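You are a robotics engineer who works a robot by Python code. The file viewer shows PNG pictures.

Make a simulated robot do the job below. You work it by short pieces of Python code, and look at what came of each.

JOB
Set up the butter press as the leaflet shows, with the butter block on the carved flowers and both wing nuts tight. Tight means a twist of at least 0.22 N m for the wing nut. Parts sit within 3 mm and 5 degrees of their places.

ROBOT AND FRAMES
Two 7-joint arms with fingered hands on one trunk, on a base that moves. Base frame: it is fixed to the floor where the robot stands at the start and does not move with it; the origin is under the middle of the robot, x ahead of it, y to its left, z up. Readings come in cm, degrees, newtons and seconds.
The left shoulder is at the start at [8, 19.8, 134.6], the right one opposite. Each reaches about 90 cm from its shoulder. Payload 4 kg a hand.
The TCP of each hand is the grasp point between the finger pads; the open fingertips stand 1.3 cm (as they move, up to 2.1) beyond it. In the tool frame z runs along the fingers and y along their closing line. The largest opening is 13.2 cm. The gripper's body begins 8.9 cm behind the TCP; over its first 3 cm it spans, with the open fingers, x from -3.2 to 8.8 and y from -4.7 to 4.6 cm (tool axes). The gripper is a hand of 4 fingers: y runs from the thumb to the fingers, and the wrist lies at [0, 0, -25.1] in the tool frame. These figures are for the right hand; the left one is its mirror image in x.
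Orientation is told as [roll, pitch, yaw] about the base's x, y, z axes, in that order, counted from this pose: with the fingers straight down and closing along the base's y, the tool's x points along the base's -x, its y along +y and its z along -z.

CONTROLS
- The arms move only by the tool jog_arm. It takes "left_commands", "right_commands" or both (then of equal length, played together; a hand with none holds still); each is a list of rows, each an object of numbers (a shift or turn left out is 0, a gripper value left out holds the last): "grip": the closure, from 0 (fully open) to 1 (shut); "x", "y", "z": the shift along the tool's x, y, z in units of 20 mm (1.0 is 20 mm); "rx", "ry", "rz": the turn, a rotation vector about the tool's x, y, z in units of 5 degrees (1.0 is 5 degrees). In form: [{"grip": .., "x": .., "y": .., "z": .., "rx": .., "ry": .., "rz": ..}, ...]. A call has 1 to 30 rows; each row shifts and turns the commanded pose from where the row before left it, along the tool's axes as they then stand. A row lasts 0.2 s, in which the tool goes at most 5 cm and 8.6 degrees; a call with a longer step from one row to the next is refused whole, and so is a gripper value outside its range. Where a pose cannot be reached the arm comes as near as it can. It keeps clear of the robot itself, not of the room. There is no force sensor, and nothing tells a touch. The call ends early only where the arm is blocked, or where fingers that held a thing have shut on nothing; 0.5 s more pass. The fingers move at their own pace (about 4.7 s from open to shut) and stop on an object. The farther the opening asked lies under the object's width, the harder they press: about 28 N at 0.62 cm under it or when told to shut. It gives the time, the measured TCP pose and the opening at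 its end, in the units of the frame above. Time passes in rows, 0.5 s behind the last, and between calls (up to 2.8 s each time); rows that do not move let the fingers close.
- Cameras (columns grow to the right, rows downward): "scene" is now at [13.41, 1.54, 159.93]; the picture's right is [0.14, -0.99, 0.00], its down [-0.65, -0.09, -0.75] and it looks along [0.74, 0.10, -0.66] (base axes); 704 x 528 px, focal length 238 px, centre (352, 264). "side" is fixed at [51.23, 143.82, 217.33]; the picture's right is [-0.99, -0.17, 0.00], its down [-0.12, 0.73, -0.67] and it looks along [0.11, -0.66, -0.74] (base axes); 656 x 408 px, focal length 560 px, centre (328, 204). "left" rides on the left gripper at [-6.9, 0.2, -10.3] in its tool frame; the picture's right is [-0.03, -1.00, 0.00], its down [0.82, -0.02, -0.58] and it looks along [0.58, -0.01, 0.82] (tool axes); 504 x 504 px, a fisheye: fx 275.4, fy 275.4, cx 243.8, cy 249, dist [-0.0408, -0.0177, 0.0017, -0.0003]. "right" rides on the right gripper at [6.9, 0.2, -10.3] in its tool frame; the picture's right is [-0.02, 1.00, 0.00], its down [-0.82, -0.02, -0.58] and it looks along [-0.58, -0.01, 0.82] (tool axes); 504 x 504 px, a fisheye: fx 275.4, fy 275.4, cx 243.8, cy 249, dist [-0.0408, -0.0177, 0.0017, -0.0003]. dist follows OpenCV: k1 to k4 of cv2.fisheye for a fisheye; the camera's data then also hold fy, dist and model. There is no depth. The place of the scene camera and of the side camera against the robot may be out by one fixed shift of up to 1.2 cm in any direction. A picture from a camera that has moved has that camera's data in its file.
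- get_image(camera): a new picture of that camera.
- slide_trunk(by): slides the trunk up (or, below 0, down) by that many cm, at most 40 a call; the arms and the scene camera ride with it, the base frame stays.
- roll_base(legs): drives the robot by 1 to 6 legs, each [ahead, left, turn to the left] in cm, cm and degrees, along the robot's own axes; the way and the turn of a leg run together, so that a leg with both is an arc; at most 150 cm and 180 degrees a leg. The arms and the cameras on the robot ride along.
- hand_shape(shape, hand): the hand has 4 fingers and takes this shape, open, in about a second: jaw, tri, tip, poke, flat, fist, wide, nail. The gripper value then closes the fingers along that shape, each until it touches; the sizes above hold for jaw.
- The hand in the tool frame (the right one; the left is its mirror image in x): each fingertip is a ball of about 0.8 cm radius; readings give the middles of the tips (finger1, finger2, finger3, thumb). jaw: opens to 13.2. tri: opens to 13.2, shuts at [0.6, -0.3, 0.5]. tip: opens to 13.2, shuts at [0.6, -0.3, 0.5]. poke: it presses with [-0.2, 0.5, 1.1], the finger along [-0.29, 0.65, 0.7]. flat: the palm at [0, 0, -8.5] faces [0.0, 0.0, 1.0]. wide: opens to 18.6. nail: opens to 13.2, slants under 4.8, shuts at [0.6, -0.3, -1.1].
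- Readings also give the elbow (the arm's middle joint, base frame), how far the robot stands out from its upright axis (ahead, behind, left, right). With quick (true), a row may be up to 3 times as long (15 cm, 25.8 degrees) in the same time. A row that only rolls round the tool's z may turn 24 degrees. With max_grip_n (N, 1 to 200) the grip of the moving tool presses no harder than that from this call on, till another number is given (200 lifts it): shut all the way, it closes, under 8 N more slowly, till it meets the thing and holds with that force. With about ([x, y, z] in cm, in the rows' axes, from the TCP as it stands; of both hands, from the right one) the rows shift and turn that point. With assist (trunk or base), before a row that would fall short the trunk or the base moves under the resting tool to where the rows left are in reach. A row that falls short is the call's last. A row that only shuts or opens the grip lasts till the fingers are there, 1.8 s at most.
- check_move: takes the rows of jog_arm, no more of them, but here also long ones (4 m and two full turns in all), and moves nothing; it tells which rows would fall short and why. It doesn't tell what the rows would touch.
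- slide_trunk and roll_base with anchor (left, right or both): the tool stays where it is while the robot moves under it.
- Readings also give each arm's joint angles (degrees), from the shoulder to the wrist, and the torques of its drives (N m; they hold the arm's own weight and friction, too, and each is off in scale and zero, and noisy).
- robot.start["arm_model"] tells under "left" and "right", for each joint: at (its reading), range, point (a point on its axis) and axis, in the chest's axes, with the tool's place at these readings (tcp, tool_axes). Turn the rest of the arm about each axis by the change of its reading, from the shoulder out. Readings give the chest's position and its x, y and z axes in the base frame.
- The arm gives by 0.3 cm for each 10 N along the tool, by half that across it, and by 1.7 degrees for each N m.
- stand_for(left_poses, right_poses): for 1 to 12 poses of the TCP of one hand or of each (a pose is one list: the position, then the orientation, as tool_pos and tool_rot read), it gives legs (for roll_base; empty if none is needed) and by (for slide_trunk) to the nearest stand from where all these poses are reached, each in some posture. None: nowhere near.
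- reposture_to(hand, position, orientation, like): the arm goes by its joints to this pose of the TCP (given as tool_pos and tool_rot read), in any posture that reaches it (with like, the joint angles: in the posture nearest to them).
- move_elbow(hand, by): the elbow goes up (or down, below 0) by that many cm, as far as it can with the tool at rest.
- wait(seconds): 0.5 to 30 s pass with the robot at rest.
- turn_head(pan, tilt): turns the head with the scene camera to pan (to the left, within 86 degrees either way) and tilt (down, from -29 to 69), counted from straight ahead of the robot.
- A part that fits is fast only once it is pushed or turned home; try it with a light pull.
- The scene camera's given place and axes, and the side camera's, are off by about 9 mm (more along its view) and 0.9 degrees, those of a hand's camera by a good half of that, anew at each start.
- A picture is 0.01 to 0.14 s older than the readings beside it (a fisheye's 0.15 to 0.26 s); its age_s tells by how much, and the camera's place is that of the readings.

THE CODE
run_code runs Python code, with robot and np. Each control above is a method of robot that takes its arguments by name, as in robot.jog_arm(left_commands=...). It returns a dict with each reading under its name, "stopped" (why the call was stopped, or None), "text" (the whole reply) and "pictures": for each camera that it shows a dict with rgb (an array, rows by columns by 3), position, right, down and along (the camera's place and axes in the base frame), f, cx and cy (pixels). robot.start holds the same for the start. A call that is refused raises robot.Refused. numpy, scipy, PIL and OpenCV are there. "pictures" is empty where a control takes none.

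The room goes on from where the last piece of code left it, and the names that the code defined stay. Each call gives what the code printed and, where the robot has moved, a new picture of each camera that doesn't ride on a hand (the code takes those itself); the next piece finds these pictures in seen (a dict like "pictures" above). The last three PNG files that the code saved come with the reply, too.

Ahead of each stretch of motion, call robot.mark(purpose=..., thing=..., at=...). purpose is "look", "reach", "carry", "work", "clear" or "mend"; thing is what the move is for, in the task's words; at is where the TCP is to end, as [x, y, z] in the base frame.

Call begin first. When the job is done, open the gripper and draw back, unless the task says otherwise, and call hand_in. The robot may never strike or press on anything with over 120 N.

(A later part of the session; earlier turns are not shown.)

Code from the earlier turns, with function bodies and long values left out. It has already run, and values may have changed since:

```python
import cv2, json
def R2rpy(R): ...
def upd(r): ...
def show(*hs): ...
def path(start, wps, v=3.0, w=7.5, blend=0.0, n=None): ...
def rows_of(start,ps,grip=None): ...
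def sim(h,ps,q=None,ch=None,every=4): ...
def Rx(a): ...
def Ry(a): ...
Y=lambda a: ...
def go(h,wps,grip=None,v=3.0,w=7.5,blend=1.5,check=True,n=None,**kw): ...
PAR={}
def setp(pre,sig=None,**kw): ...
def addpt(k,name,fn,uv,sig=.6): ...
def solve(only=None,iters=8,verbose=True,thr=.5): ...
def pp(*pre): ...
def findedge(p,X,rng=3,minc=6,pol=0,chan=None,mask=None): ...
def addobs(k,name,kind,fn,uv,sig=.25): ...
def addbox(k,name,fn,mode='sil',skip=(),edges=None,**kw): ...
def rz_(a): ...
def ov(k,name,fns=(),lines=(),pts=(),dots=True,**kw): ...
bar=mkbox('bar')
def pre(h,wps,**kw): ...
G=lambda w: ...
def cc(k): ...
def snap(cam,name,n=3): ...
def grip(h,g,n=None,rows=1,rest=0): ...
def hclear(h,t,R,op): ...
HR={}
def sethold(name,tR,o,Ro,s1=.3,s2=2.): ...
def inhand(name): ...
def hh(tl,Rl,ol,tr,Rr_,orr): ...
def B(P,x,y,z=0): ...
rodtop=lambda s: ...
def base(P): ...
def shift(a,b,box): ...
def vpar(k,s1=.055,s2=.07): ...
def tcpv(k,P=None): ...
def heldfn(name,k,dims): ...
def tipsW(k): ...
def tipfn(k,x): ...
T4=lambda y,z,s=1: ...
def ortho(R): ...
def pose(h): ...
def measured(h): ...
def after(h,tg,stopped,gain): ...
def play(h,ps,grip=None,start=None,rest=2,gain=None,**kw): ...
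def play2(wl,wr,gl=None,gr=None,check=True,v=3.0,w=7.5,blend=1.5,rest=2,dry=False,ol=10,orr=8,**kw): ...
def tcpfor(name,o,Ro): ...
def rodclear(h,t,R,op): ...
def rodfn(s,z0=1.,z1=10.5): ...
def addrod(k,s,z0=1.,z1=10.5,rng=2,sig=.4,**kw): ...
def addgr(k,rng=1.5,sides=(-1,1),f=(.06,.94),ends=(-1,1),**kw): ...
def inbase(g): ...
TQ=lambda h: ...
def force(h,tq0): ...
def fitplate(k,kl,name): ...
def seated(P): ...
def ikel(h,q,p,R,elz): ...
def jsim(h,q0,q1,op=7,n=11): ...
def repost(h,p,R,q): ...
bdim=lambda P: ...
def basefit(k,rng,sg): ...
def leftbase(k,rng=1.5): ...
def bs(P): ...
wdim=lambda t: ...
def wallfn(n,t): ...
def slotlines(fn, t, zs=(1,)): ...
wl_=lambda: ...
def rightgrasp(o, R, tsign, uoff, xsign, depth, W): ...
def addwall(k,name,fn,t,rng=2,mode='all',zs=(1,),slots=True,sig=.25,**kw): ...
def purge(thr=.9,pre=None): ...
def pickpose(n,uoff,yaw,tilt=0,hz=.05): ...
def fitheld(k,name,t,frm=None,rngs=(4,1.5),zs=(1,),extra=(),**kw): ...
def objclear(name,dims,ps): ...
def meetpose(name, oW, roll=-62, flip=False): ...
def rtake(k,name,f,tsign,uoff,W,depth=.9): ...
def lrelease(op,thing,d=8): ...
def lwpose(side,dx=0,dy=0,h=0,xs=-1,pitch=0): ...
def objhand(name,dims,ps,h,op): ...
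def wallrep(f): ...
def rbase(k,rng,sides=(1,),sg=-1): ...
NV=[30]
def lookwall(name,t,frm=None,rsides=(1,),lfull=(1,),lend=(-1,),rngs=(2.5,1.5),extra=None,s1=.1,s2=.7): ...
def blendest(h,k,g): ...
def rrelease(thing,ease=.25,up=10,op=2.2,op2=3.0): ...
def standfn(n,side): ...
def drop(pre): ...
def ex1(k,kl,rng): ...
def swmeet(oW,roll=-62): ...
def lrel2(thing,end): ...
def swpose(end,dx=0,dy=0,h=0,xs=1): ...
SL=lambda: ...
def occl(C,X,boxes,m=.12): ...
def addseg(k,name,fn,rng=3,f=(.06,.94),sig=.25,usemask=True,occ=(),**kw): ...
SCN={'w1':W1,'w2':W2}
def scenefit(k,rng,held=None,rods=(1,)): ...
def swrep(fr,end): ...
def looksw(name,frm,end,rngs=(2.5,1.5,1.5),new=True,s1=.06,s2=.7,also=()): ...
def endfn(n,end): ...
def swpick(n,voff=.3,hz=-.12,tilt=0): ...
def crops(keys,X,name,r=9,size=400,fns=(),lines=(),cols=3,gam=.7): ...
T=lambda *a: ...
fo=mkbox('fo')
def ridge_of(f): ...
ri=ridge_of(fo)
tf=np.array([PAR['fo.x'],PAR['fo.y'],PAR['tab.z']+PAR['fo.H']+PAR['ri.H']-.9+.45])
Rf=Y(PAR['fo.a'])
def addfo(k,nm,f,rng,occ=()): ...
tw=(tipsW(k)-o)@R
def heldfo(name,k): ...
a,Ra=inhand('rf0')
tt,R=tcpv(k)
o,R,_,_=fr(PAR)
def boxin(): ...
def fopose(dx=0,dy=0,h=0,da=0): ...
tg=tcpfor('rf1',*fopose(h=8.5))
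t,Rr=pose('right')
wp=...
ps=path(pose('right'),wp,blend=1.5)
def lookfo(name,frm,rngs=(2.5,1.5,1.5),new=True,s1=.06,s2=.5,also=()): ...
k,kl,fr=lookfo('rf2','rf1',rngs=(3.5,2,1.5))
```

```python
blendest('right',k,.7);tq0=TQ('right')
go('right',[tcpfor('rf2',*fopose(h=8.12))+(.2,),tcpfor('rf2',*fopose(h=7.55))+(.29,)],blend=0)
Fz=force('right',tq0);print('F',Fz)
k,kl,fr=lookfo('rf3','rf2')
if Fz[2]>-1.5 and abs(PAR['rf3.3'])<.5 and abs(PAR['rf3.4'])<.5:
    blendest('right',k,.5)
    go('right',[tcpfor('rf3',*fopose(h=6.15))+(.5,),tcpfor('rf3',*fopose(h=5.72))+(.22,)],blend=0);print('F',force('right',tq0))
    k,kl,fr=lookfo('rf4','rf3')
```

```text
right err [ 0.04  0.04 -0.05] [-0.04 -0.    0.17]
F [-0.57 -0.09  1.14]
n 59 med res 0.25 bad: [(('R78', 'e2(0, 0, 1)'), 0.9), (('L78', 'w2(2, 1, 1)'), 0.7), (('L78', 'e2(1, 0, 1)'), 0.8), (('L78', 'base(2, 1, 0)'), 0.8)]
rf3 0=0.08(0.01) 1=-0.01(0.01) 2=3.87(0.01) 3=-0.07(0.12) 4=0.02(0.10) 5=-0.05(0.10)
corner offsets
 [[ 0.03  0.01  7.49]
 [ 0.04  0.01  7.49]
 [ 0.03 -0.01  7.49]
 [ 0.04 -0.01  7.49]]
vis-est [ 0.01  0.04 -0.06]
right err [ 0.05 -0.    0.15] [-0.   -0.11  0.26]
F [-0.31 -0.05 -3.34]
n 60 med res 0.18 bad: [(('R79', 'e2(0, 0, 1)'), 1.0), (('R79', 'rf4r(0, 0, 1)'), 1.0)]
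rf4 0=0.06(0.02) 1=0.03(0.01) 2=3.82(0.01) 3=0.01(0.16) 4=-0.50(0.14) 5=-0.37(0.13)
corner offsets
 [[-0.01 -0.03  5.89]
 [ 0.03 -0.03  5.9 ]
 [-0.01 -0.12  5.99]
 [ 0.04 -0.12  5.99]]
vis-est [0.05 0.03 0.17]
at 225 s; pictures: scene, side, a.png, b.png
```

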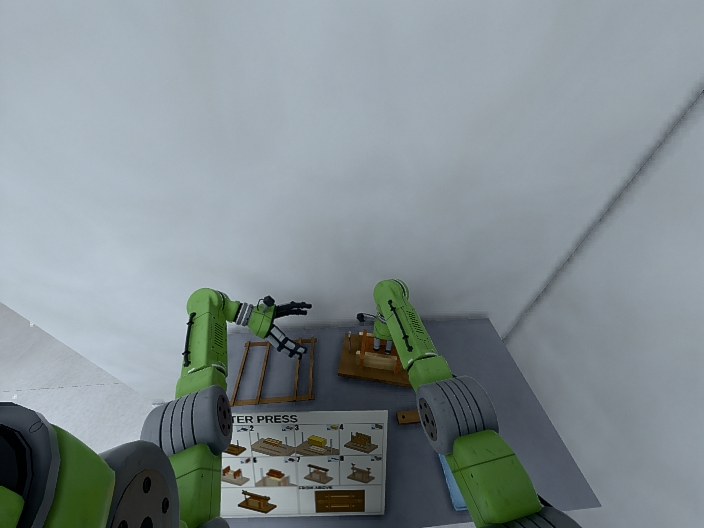

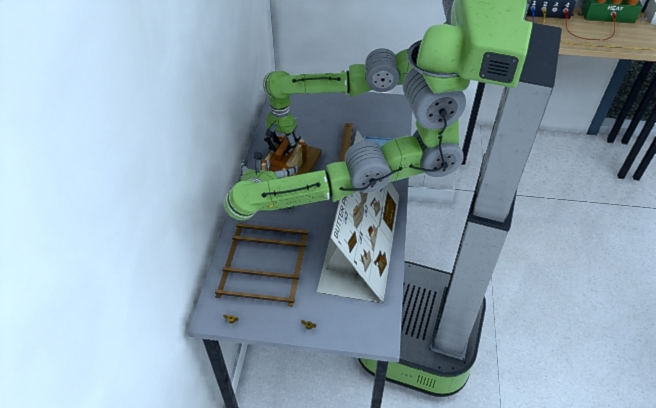

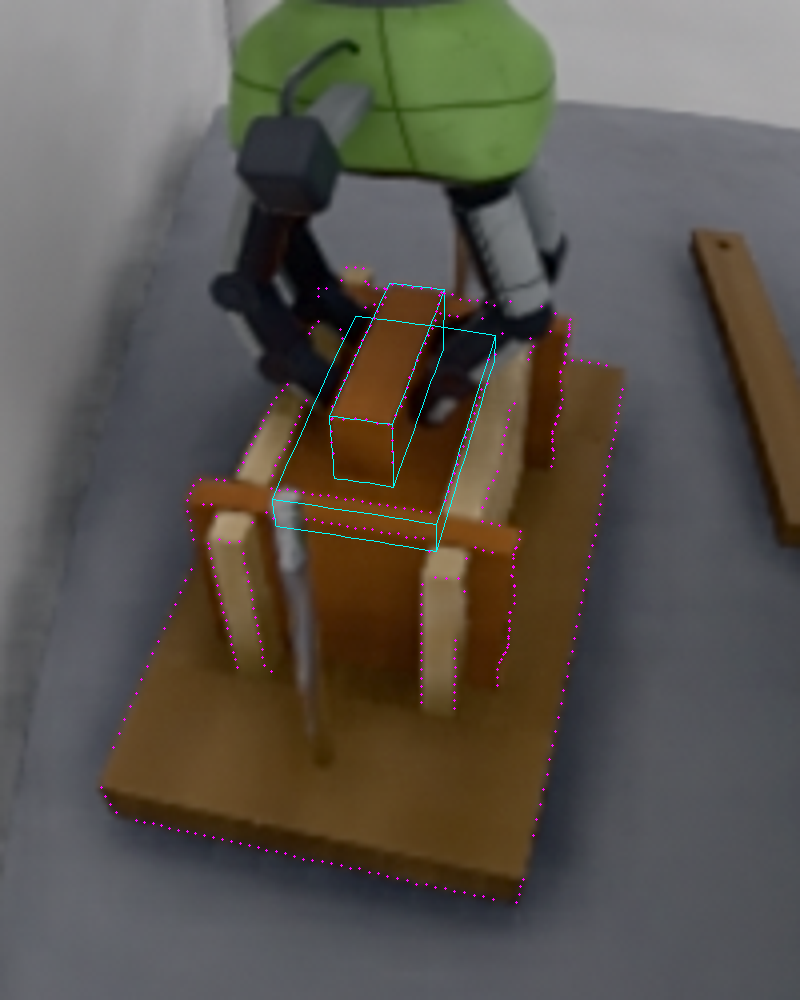

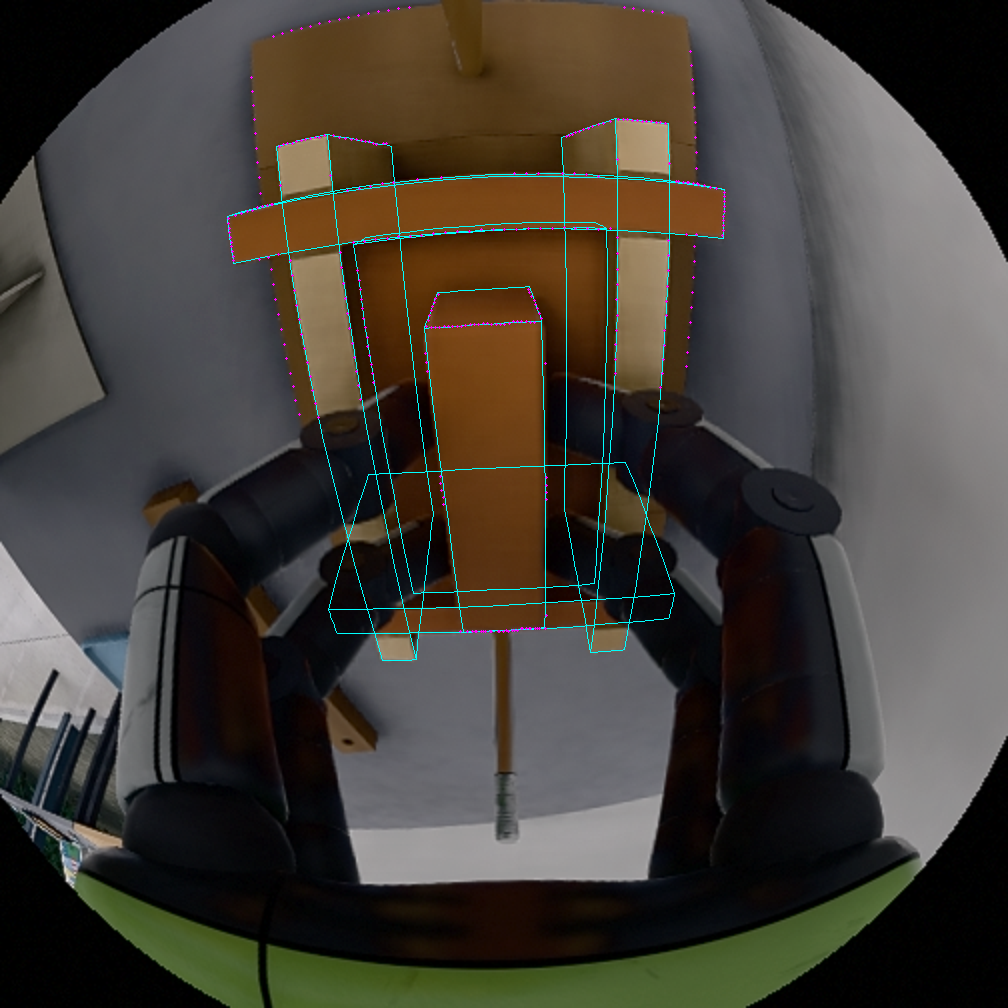

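```python
rrelease('follower',ease=.17,up=5,op=3.2,op2=4.6)
def fseat(P):
    return B(P,P['fs.x'],P['fs.y'],P['fs.z']),rz_(P['base.a']+P['fs.a'])@Ry(P['fs.p'])@Rx(P['fs.r']),np.array([-P['fo.L']/2,-P['fo.W']/2,0]),np.array([P['fo.L']/2,P['fo.W']/2,P['fo.H']])
setp('fs',x=(.04,.1),y=(-.1,.1),z=(5.94,.2),a=(0,.7),p=(0,.5),r=(0,.5));rseat=ridge_of(fseat)
NV[0]+=1;k,kl='R%d'%NV[0],'L%d'%NV[0];snap('right',k);snap('left',kl)
for rng in(2,1.5):
    for kk in(k,kl):scenefit(kk,rng,rseat);addbox(kk,'fsr',rseat,mode='all',rng=rng,minc=5,skip=[(0,0,0),(0,1,0),(1,0,0),(1,1,0)])
    solve(['fs','v_'+k,'v_'+kl],iters=5,thr=.8)
pp('fs','bar');ov(k,'a.png',[rseat],s=2,gam=.8)
def barpick(uoff=2.3,zc=1.1):
    o,R,_,_=bar(PAR);return o+uoff*R[:,0]+[0,0,zc+.55],Y(PAR['bar.a']-180)
tb,Rbar=barpick();t,Rr=pose('right');print(tb,R2rpy(Rbar))
wp=[(np.array([80,9,97.]),Y(-96)),(tb+[0,0,5.5],Rbar)];ps=path(pose('right'),wp,blend=1.5);sim('right',ps+[(tb,Rbar)],every=3)
c1,c2=min(hclear('right',*p,5)[0] for p in ps),min(rodclear('right',*p,5) for p in ps);print(c1,c2);assert min(c1,c2)>3
robot.mark(purpose='reach',thing='bar',at=tb.tolist())
go('right',wp,grip=G(5.0))
NV[0]+=1;k='R%d'%NV[0];snap('right',k)
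ov(k,'b.png',[bar],s=2,gam=.8);show('right')
```

```text
right err [0.08 0.17 0.08] [ 0.03 -0.1   0.2 ]
n 65 med res 0.18 bad: [(('R80', 'e2(0, 0, 1)'), 1.5), (('R80', 'fsr(2, 1, 0)'), 0.9), (('L80', 'e1(2, 1, 0)'), 1.8)]
n 66 med res 0.17 bad: [(('R80', 'fsr(0, 0, 1)'), 0.8)]
fs x=0.07(0.02) y=-0.08(0.02) z=5.92(0.02) a=0.06(0.14) p=-0.04(0.19) r=0.25(0.29)
bar x=71.22(0.03) y=-4.35(0.03) a=93.25(0.07) L=25.58(0.03) W=3.18(0.02) H=1.82(0.02)
[71.09 -2.06 81.53] [  0.     0.   -86.75]
0 [87. 11. 97.] [   0.    0. -100.] q [ -18.    2.   68.   25.   39. -116.   58.] e0.00 el [ 57.   6. 124.] wr [ 87.  11. 122.]
3 [80.  8. 96.] [  0.   0. -96.] q [ -16.  -21.   80.   37.   40. -118.   52.] e0.00 el [ 49.   5. 122.] wr [ 80.   8. 121.]
6 [75.  3. 92.] [  0.   0. -91.] q [  -9.  -33.   78.   46.   37. -112.   37.] e0.00 el [ 45.   3. 119.] wr [ 75.   3. 117.]
9 [71. -2. 87.] [  0.   0. -87.] q [   1.  -38.   72.   52.   33. -104.   20.] e0.00 el [ 41.   3. 118.] wr [ 71.  -2. 112.]
10 [71. -2. 82.] [  0.   0. -87.] q [  1. -31.  63.  48.  28. -95.  15.] e0.00 el [ 42.   3. 116.] wr [ 71.  -2. 107.]
9.499181915228363 4.475315474015636
right err [0.02 0.03 0.1 ] [ 0.23  0.07 -0.33]
right [71.18, -1.97, 87.17] [0.0, 0.3, -87.0] w 4.91 q [0.8, -38.7, 73.4, 51.5, 32.9, -104.3, 19.6] el [41.19, 3.21, 117.76] 
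   tq [-0.03, 5.03, 10.41, 6.29, -0.09, 0.0, 0.04] tips [[1.75, 3.23, 0.55], [-1.83, 3.27, 0.6], [-1.71, -3.25, 0.49], [1.84, -3.35, 0.52]]
t 230.0 chest [34.8, 24.32, 142.68] base [34.82, 24.39, -9.6]
at 230 s; pictures: scene, side, a.png, b.png
```

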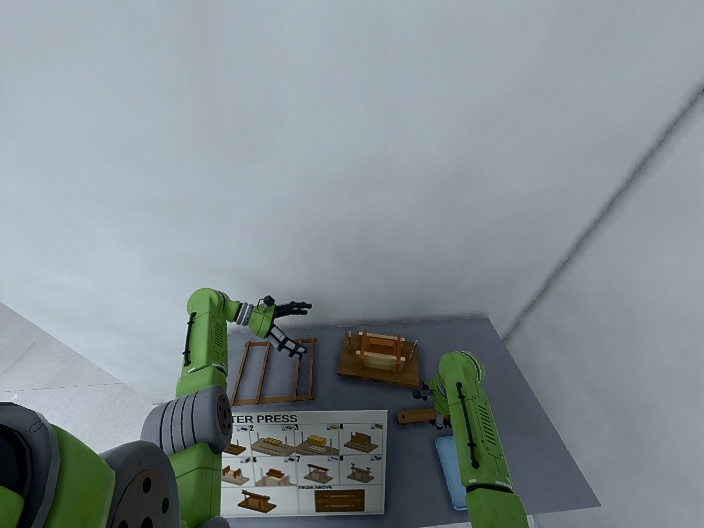

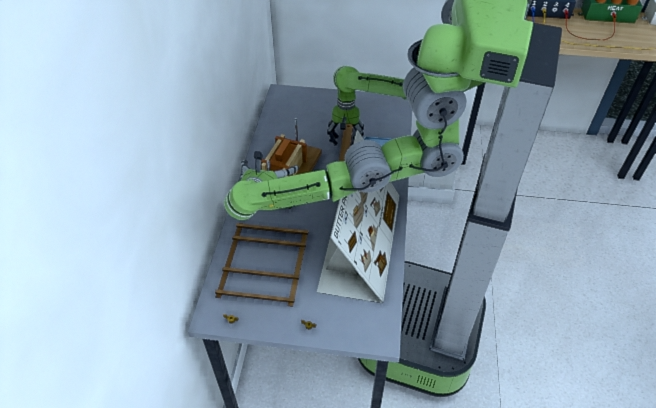

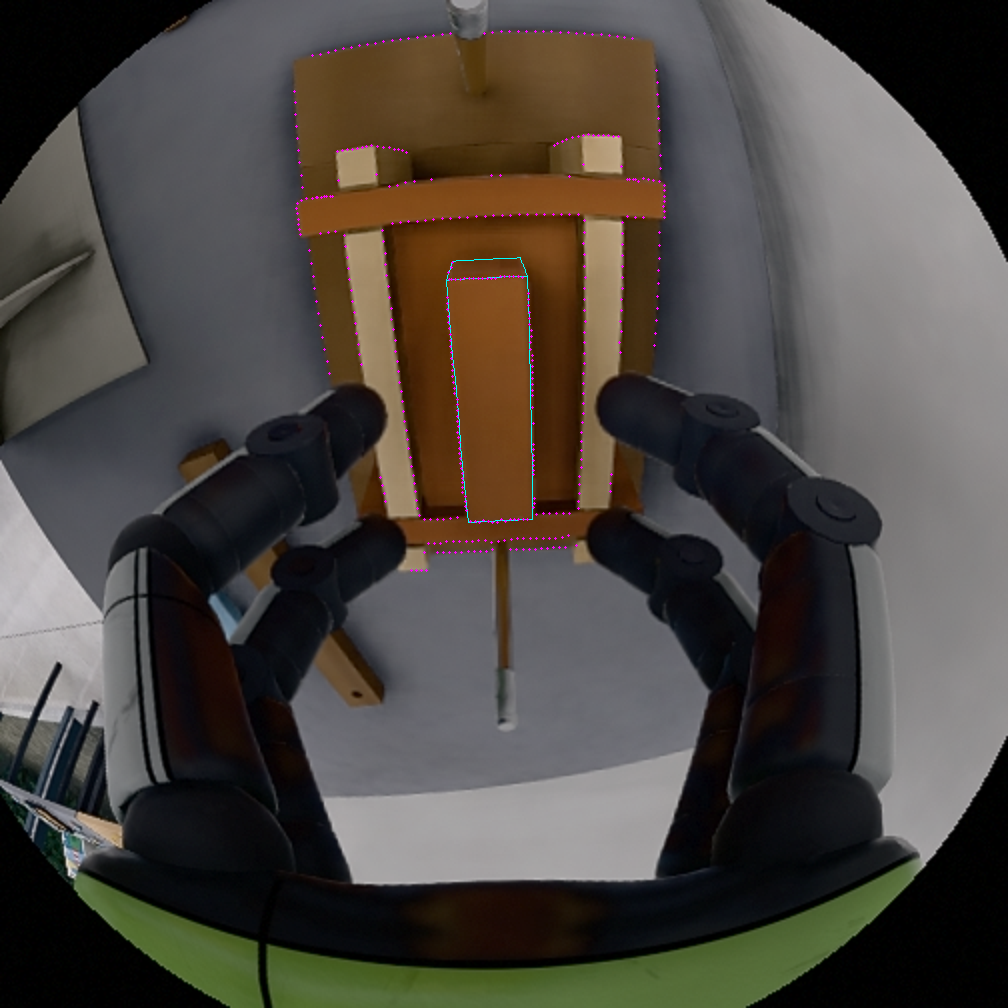

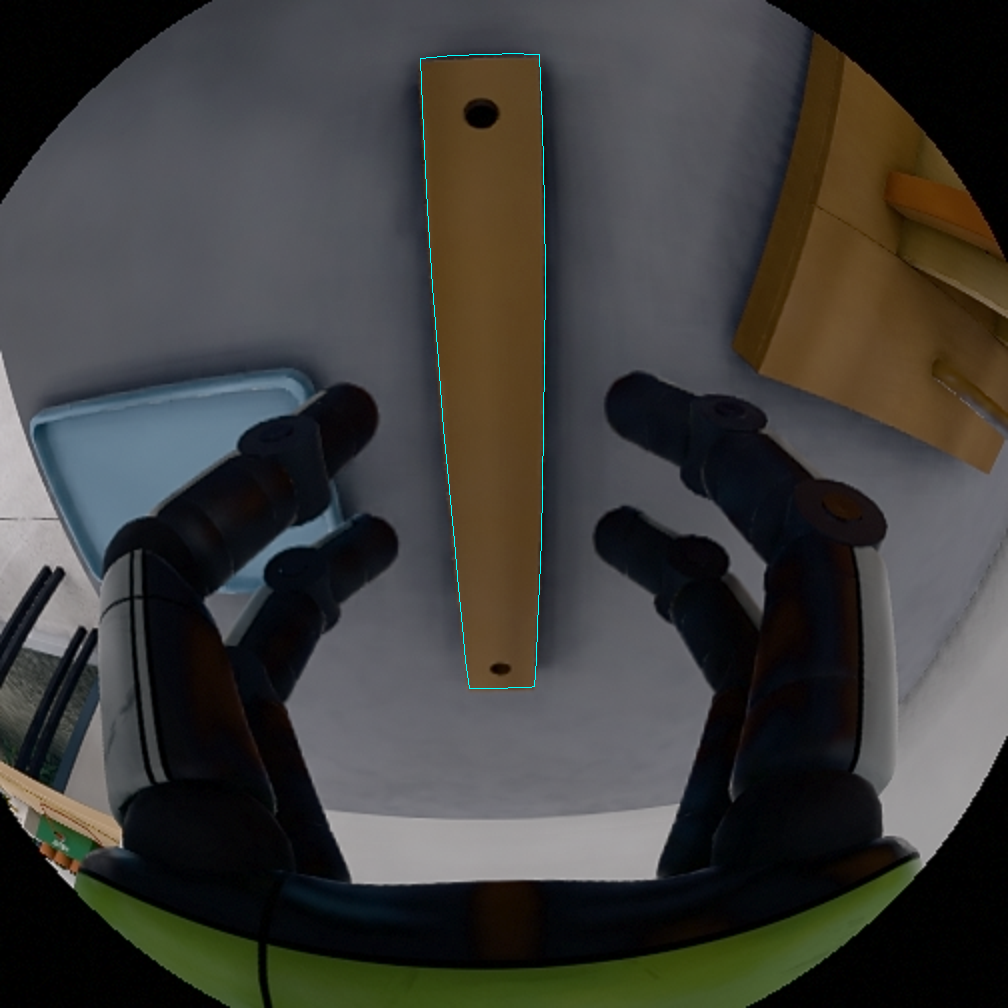

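```python
setp('bh',s=(10.98,.2),r=(.47,.1))
def holefn(f,s,top=True):
    def g(P):
        o,R,lo,hi=f(P);return o+R@[s*P['bh.s'],0,hi[2] if top else lo[2]],R[:,2],P['bh.r']
    return g
def circ(X0,n,r,m=36):
    a=np.cross(n,[1,0,0.]);a/=np.linalg.norm(a);b=np.cross(n,a);t=np.linspace(0,2*np.pi,m+1);return X0+r*(np.cos(t)[:,None]*a+np.sin(t)[:,None]*b)
def addcir(k,nm,g,rng,sig=.25,**kw): addobs(k,nm,'cir',g,findedge(cc(k),circ(*g(PAR)),rng,minc=5,**kw),sig)
def addbar(k,nm,f,rng,holes=(1,-1),**kw):
    addbox(k,nm,f,mode='sil',rng=rng,minc=5,**kw)
    for s in holes: addcir(k,nm+'h%d'%s,holefn(f,s),min(rng,2))
for rng in(3,1.5):
    addbar(k,'bar',bar,rng);addbox(k,'base',base,rng=rng,chan=(1,0,-1),edges=[(0,1,0),(1,0,1)],sig=.35);solve(['bar','bh','v_'+k],iters=5)
pp('bar','bh','rod');print(tcpv(k)[0]-pose('right')[0]);blendest('right',k,.7)
tb,Rbar=barpick(zc=1.12);tq0=TQ('right')
go('right',[(tb+[0,0,.9],Rbar,1.6),(tb,Rbar,.45)],blend=.5)
NV[0]+=1;k='R%d'%NV[0];snap('right',k)
for rng in(3,1.5):
    addbar(k,'bar',bar,rng);addbox(k,'base',base,rng=rng,chan=(1,0,-1),edges=[(0,1,0),(1,0,1)],sig=.35);solve(['bar','bh','v_'+k],iters=5)
pp('bar','bh');o,R,_,_=bar(PAR);print((tipsW(k)-o)@R,force('right',tq0))
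HL=lambda f:[circ(*holefn(f,s)(PAR)) for s in(-1,1)]
ov(k,'b.png',[bar],lines=HL(bar),s=2,gam=.8);show('right')
```

```text
n 43 med res 0.16 bad: []
n 43 med res 0.16 bad: []
bar x=71.21(0.01) y=-4.35(0.01) a=93.27(0.04) L=25.57(0.02) W=3.18(0.01) H=1.82(0.01)
bh s=11.01(0.01) r=0.47(0.01)
rod s=10.97(0.02) r=0.36(0.00) h=13.77(0.03)
[-0.01  0.1  -0.05]
right err [-0.13 -0.19  0.11] [-0.41 -0.    0.1 ]
n 48 med res 0.17 bad: [(('R2', 'bar(2, 0, 1)'), 0.5)]
n 48 med res 0.18 bad: [(('R2', 'bar(2, 0, 1)'), 0.5)]
bar x=71.21(0.00) y=-4.35(0.01) a=93.26(0.03) L=25.57(0.01) W=3.18(0.01) H=1.82(0.01)
bh s=11.01(0.01) r=0.48(0.00)
[[ 3.99 -3.21  1.12]
 [ 0.41 -3.27  1.1 ]
 [ 0.5   3.25  1.22]
 [ 4.05  3.37  1.16]] [ 0.82 -0.31 -2.28]
right [71.03, -2.27, 81.65] [0.0, -0.4, -86.6] w 4.91 q [0.7, -32.4, 64.2, 47.1, 27.9, -94.2, 14.9] el [42.19, 2.79, 116.21] 
   tq [0.96, 6.11, 9.69, 5.73, -0.03, 0.1, -0.03] tips [[1.75, 3.23, 0.55], [-1.83, 3.27, 0.6], [-1.71, -3.25, 0.49], [1.84, -3.35, 0.52]]
t 231.6 chest [34.81, 24.34, 142.68] base [34.82, 24.39, -9.6]
at 232 s; pictures: scene, side, b.png
```

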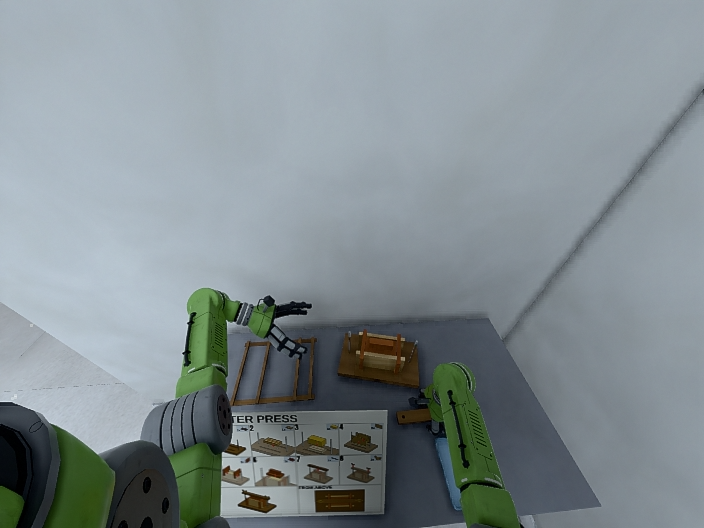

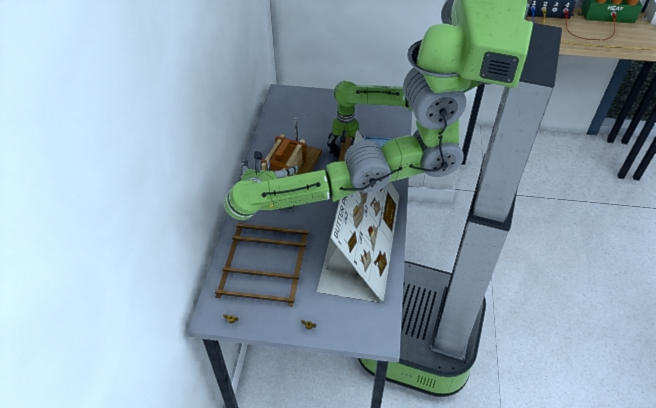

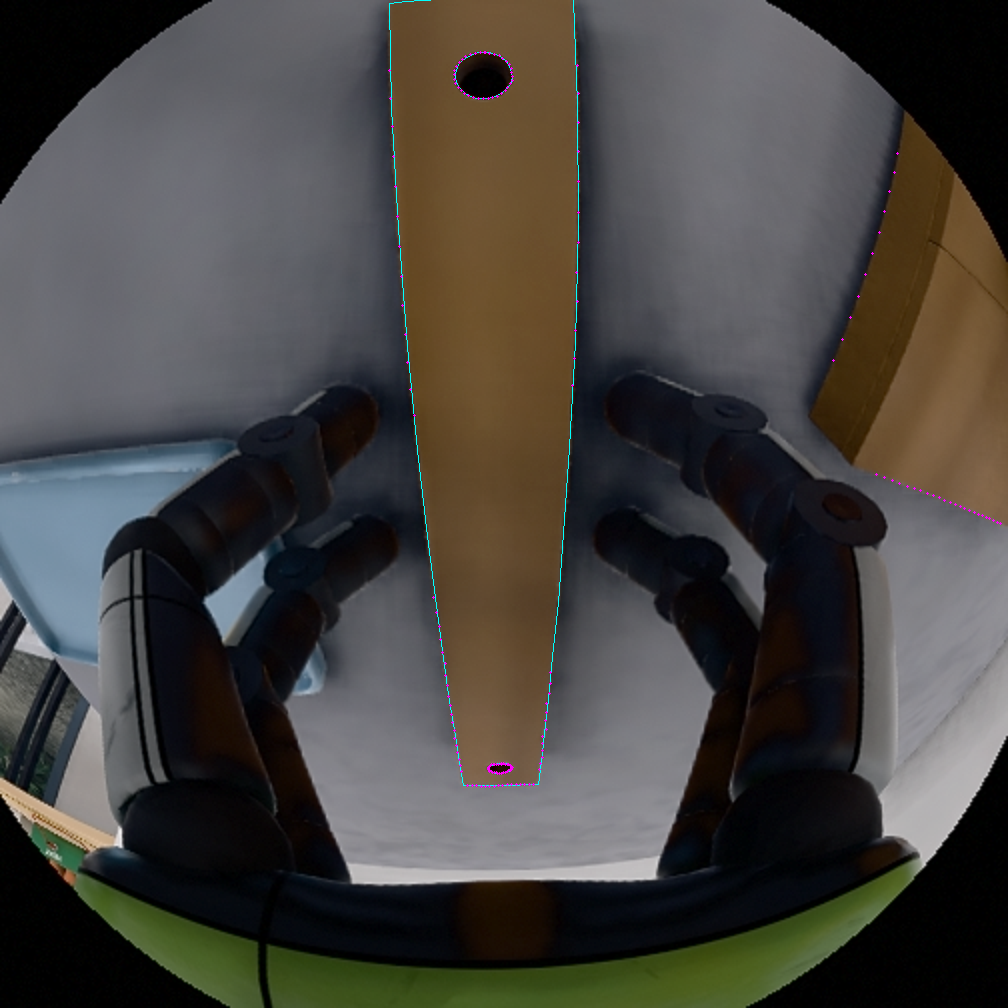

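```python
t,Rr=pose('right');tg=(t-[0,0,.2],Rr)
rows=rows_of((t,Rr),[(t-[0,0,.1],Rr),tg],G(2.7))+[{'grip':G(2.7)},{'x':0.},{'x':0.}]
r=upd(robot.jog_arm(right_commands=rows,max_grip_n=13));after('right',tg,r['stopped'],0);show('right')
def heldbar(name,k):
    def f(P):
        t,R=tcpv(k,P);return t+R@np.array([P[name+'.%d'%i] for i in range(3)]),R@cv2.Rodrigues(np.radians([P[name+'.%d'%i] for i in(3,4,5)]))[0]@HR[name],np.array([-P['bar.L']/2,-P['bar.W']/2,0]),np.array([P['bar.L']/2,P['bar.W']/2,P['bar.H']])
    return f
NV[0]+=1;k='R%d'%NV[0];snap('right',k);sethold('rb0',tcpv(k),o,R,.15,1);fr=heldbar('rb0',k)
for rng in(5,2,1.5): addbar(k,'rb0',fr,rng,holes=(1,-1) if rng<3 else ());solve(['rb0'],iters=5,verbose=rng<2)
o,R,_,_=fr(PAR);print((tipsW(k)-o)@R);pp('rb0')
t,Rr=pose('right');robot.mark(purpose='carry',thing='bar',at=B(PAR,2.3,0,12).tolist())
go('right',[(t+[0,0,1.6],Rr,.55)],blend=0)
NV[0]+=1;k='R%d'%NV[0];snap('right',k);a,Ra=inhand('rb0');tt,R=tcpv(k);sethold('rb1',(tt,R),tt+R@a,R@Ra,.15,1.);fr=heldbar('rb1',k)
for rng in(4,2,1.5): addbar(k,'rb1',fr,rng,holes=(1,-1) if rng<3 else ());solve(['rb1'],iters=5,verbose=rng<2)
o,R,_,_=fr(PAR);print((tipsW(k)-o)@R);pp('rb1')
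ov(k,'b.png',[fr],lines=HL(fr),s=2,gam=.8)
```

```text
right err [-0.1  -0.13  0.07] [-0.38  0.02  0.15]
right [71.0, -2.15, 81.34] [0.0, -0.4, -86.6] w 2.92 q [0.7, -32.3, 63.9, 47.0, 27.8, -93.9, 14.8] el [42.31, 3.09, 115.94] 
   tq [0.45, 5.98, 9.65, 5.71, -0.02, 0.05, 0.0] tips [[1.77, 2.24, 0.59], [-1.76, 2.11, 0.52], [-1.78, -2.17, 0.47], [1.76, -2.12, 0.51]]
t 233.1 chest [34.8, 24.35, 142.68] base [34.82, 24.39, -9.6]
n 5 med res 0.14 bad: []
[[ 3.98 -2.16  0.86]
 [ 0.45 -2.07  0.96]
 [ 0.39  2.21  1.  ]
 [ 3.93  2.2   0.94]]
rb0 0=-2.18(0.01) 1=0.04(0.02) 2=1.48(0.02) 3=0.10(0.62) 4=0.27(0.10) 5=0.44(0.03)
right err [-0.14 -0.07 -0.03] [-0.39 -0.04  0.06]
n 5 med res 0.16 bad: []
[[ 3.98 -2.15  0.85]
 [ 0.45 -2.06  0.96]
 [ 0.39  2.22  1.03]
 [ 3.92  2.21  0.95]]
rb1 0=-2.18(0.01) 1=0.05(0.02) 2=1.50(0.02) 3=-0.27(0.62) 4=0.18(0.11) 5=0.08(0.03)
at 234 s; pictures: scene, side, b.png
```

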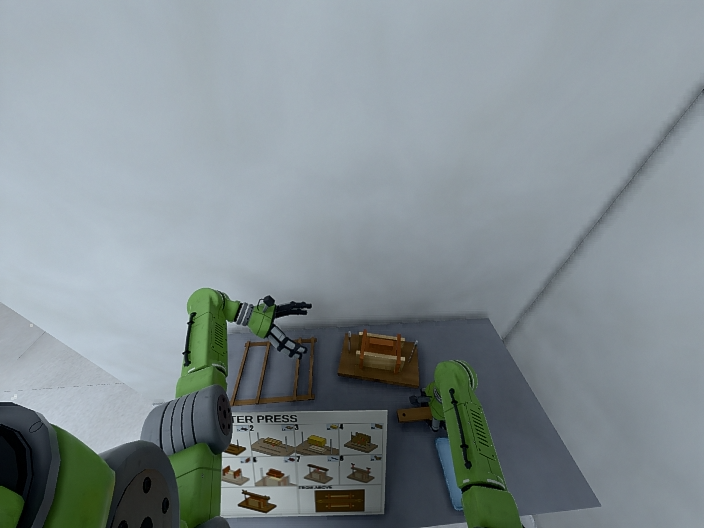

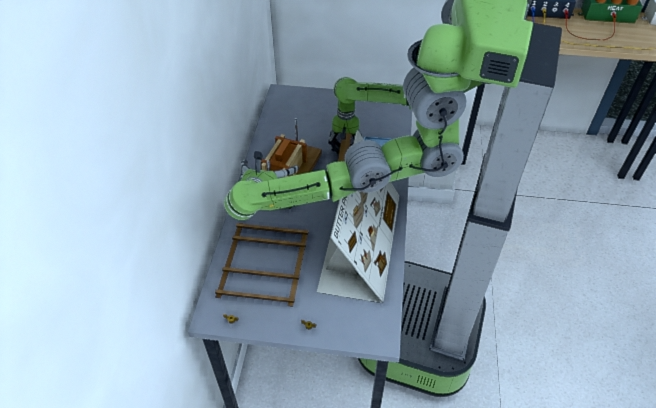

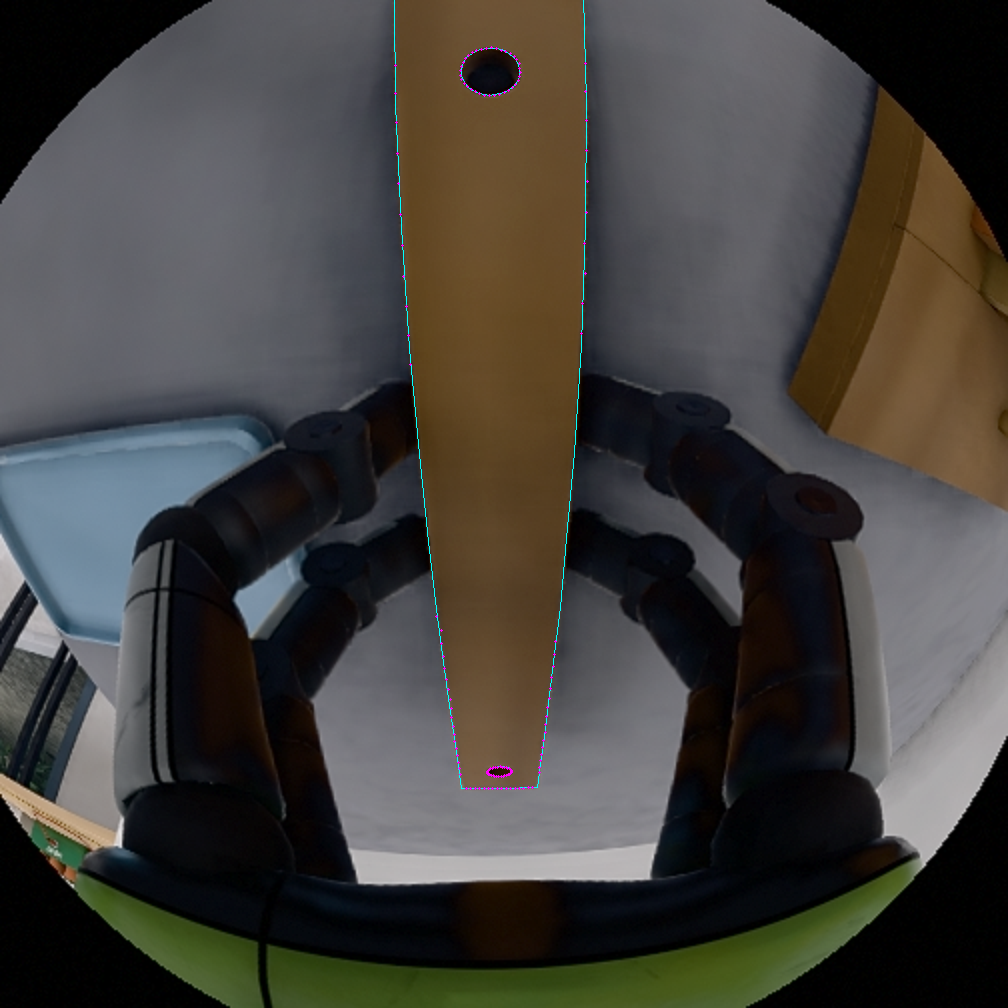

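```python
setp('th',r=(.39,.05),h=(13.77,.15),xa=(-10.98,.1),ya=(0,.1),xb=(10.98,.1),yb=(0,.1),rt=(.3,.08))
def thax(s,P,z): return B(P,P['th.xa' if s<0 else 'th.xb'],P['th.ya' if s<0 else 'th.yb'],z)
thfn=lambda s:(lambda P:(thax(s,P,11.9),thax(s,P,13.4),P['th.r']))
def addth(k,s,rng=1.5,z=(12.0,13.4)):
    p=cc(k);A,B_,r=thax(s,PAR,z[0]),thax(s,PAR,z[1]),PAR['th.r'];n=np.cross(A-p['position'],[0,0,1.]);n/=np.linalg.norm(n)
    for e in(-1,1): addobs(k,'th%d%d'%(s,e),'cyl',thfn(s),findedge(p,np.linspace(A,B_,12)+e*r*n,rng,minc=5),.3)
thl=lambda s:[circ(thax(s,PAR,z),np.array([0,0,1.]),r) for z,r in((PAR['th.h'],PAR['th.rt']),(11.7,PAR['th.r']))]
CF=crops(['R44','R45','R47','R71','R74','R77','R79','R80','L74'],thax(-1,PAR,12.8),'a.png',r=1.9,lines=thl(-1))
CF2=crops(['R44','R47','R55','R56','R57','R62','R80','L47','L74'],thax(1,PAR,12.8),'b.png',r=1.9,lines=thl(1))
```

```text
at 234 s; pictures: a.png, b.png
```

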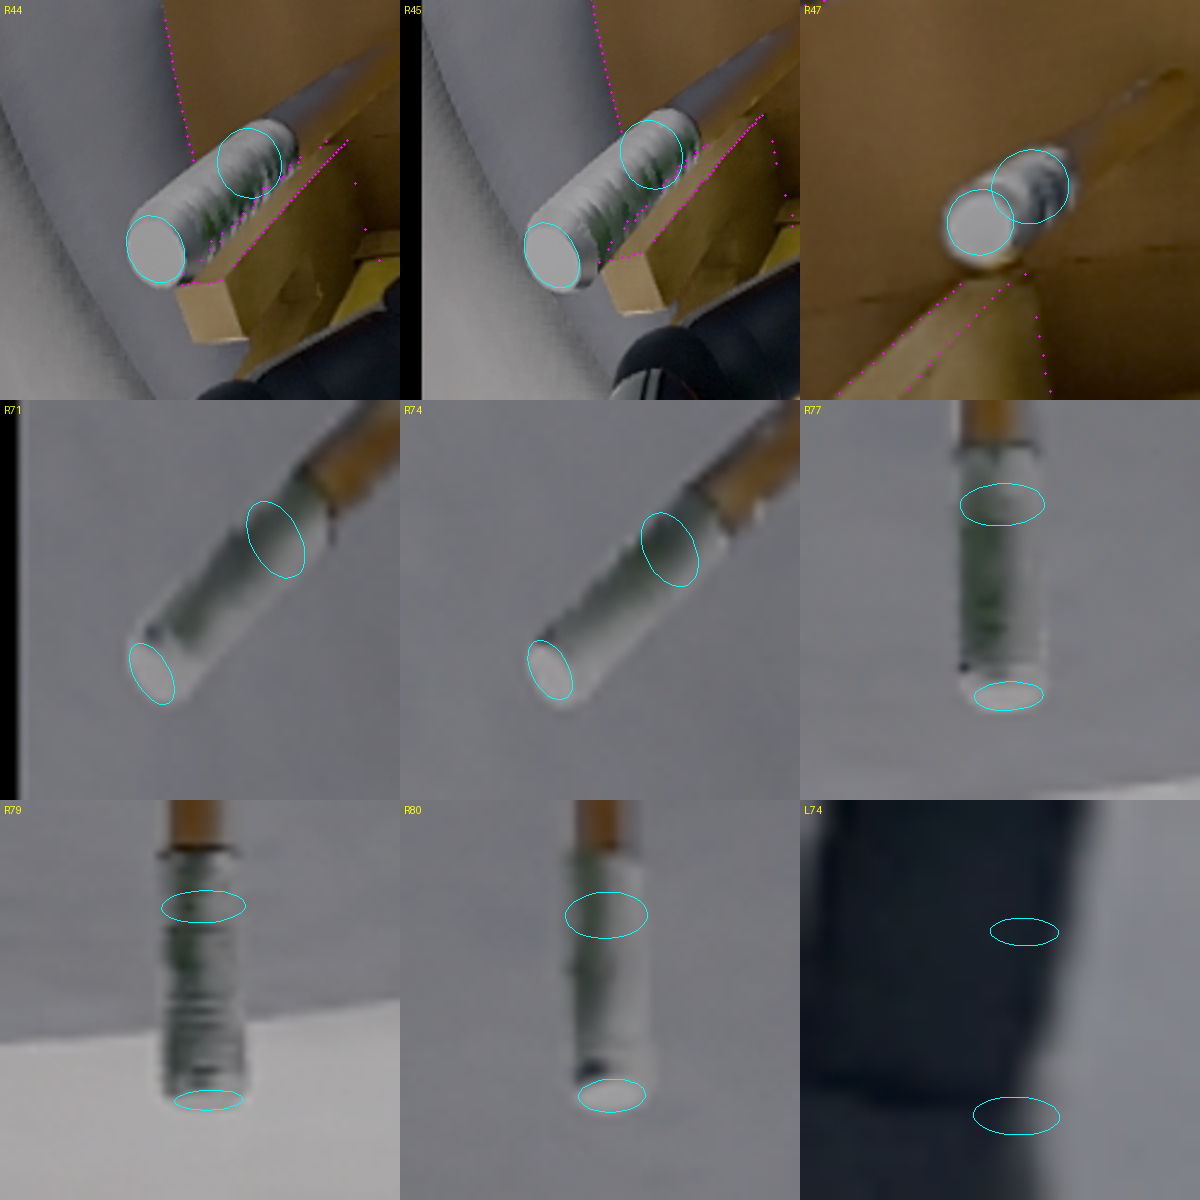

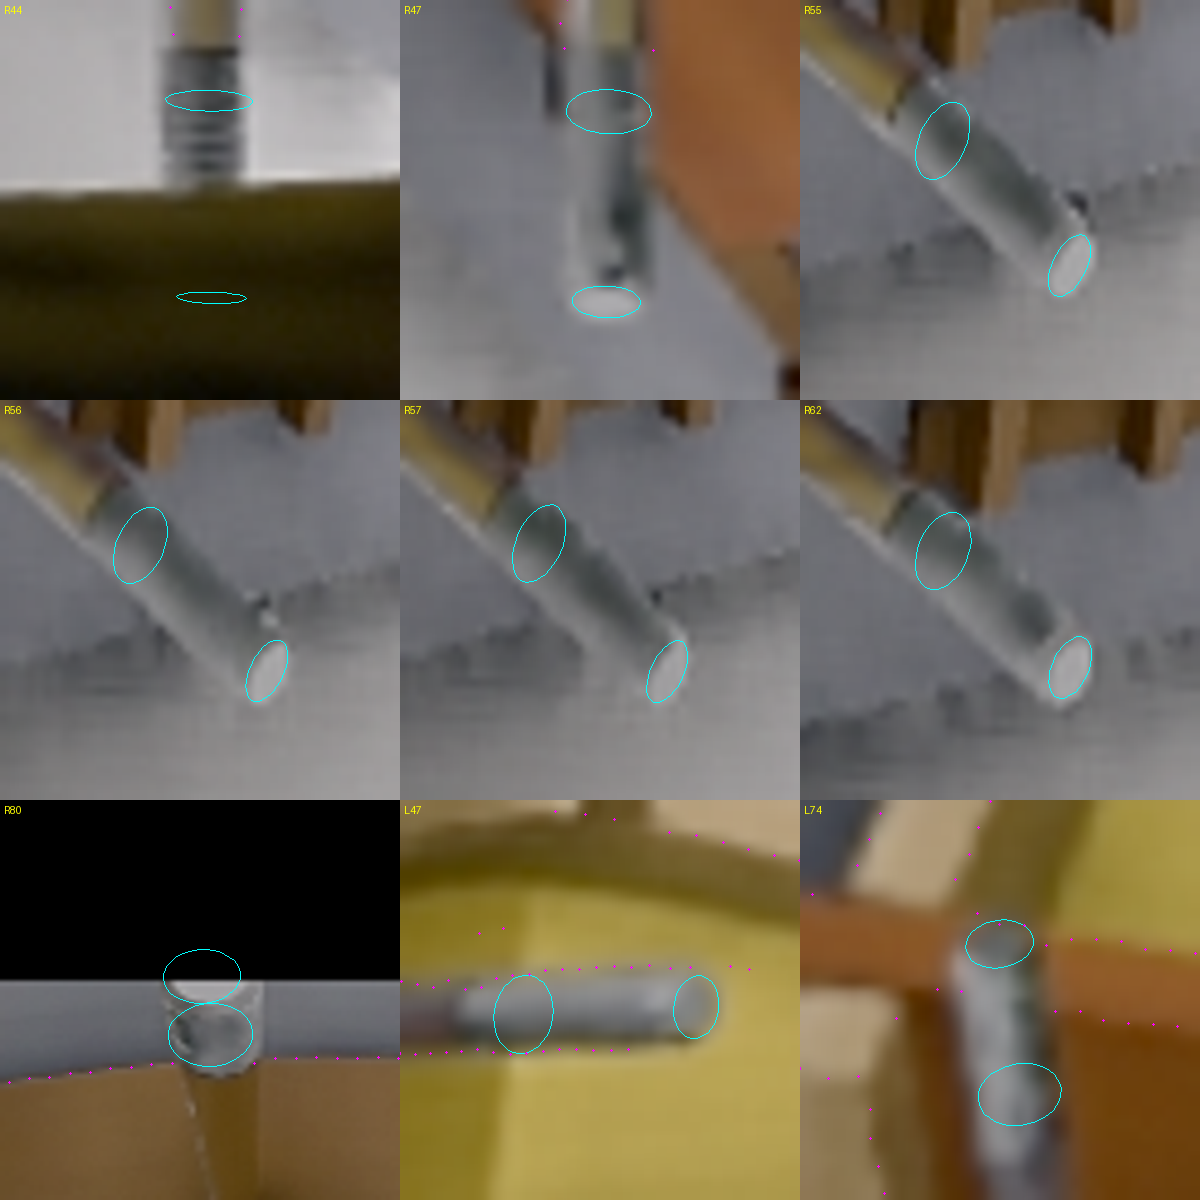

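```python
thtop=lambda s:(lambda P:thax(s,P,P['th.h']))
for kk,xy in dict(R44=(156,253),R45=(552,258),R47=(980,229),R71=(151,676),R74=(553,679),R77=(1006,698),R80=(612,1099)).items(): addpt(kk,'tht-1',thtop(-1),CF[kk](*xy),.5)
for kk,xy in dict(R47=(607,305),R55=(1070,267),R56=(265,674),R57=(667,674),R62=(1066,674)).items(): addpt(kk,'tht1',thtop(1),CF2[kk](*xy),.5)
for kk in('R77','R78','R79','R80'):addth(kk,-1)
for kk in('L47','L74','L62','L55','L56','L57','R80'):addth(kk,1)
for kk in('R44','R45','R46'):addth(kk,1,z=(11.2,12.2))
solve(['th'],iters=6);pp('th')
def barpose(h,dx=0,dy=0):
    a,b=thax(-1,PAR,h),thax(1,PAR,h);d=b-a;R=rz_(np.degrees(np.arctan2(d[1],d[0])));return (a+b)/2+R@[dx,dy,0],R
tg=tcpfor('rb1',*barpose(14.35));t,Rr=pose('right');print(tg[0],R2rpy(tg[1]))
wp=[(t+[1,0,6],Rr),(np.array([79,5,100.]),Y(-93)),(tg[0]+[-3,-1.5,3],tg[1]),(tg[0]+[0,0,1.5],tg[1],2.),tg+(1.,)]
ps=path(pose('right'),wp,blend=1.3);bd=lambda P:np.array([25.6,3.2,.1])
print(objclear('rb1',bd,ps[:-3]),objhand('rb1',bd,ps,'left',13),min(hclear('right',*p,3)[0] for p in ps),min(hh(*pose('left'),13,*p,3) for p in ps[-5:]));pre('right',wp)
go('right',wp,blend=1.3)
def lookbar(name,frm,rngs=(2.5,1.5,1.5),new=True,s1=.05,s2=.4,also=()):
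    if new: NV[0]+=1;snap('right','R%d'%NV[0]);snap('left','L%d'%NV[0])
    k,kl='R%d'%NV[0],'L%d'%NV[0]
    a,Ra=inhand(frm);tt,R=tcpv(k);sethold(name,(tt,R),tt+R@a,R@Ra,s1,s2);fr=heldbar(name,k)
    for i,rng in enumerate(rngs):
        for kk in(k,kl): scenefit(kk,rng,fr)
        addbar(k,name,fr,min(rng,2));addbar(kl,name,fr,min(rng,2),holes=(1,))
        solve([name,'v_'+k,'v_'+kl,*also],verbose=i==len(rngs)-1,thr=.7,iters=5)
    pp(name,*also);Rb_=rz_(PAR['base.a'])
    for s in(-1,1):print('hole',s,'off',((holefn(fr,s,False)(PAR)[0]-thax(s,PAR,0))@Rb_).round(3))
    print('roll',np.degrees(fr(PAR)[1][2,1]).round(2),'vis-est',tcpv(k)[0]-pose('right')[0])
    ov(kl,'a.png',[fr],box=(130,40,330,290),s=4,gam=.8);ov(k,'b.png',[fr],lines=thl(1)[:1],s=2,gam=.8);ov(k,'c.png',[],lines=[circ(*holefn(fr,1,False)(PAR))],pts=[thtop(1)(PAR)],box=(215,10,275,60),s=12,gam=.7,dots=False)
    return k,kl,fr
k,kl,fr=lookbar('rb2','rb1',rngs=(3.5,2,1.5))
```

```text
n 38 med res 0.28 bad: [(('R74', 'tht-1'), 0.6), (('R80', 'th-11'), 0.5), (('L56', 'th11'), 0.6), (('R44', 'th1-1'), 0.5)]
th r=0.37(0.00) h=13.77(0.01) xa=-10.96(0.01) ya=0.00(0.00) xb=11.00(0.01) yb=-0.03(0.00) rt=0.30(0.08)
[89.96 14.18 98.58] [  -0.22   -0.63 -100.12]
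[14.2  2.6 11.7] 13.2 9.702656801629216 11.446752481023834
right        15 q [ -22.   14.   61.   18.   37. -115.   60.] maxerr 0.00 minclear 11.0 end 11.8 el [ 60.   8. 126.]
right err [-0.08  0.03 -0.07] [-0.38 -0.12  0.22]
n 51 med res 0.18 bad: []
rb2 0=-2.18(0.01) 1=0.05(0.01) 2=1.51(0.01) 3=-0.26(0.31) 4=-0.03(0.06) 5=-0.03(0.03)
hole -1 off [-0.04  0.13 14.32]
hole 1 off [ 0.03  0.17 14.21]
roll -0.36 vis-est [-0.11  0.02 -0.04]
at 238 s; pictures: scene, side, a.png, b.png, c.png
```

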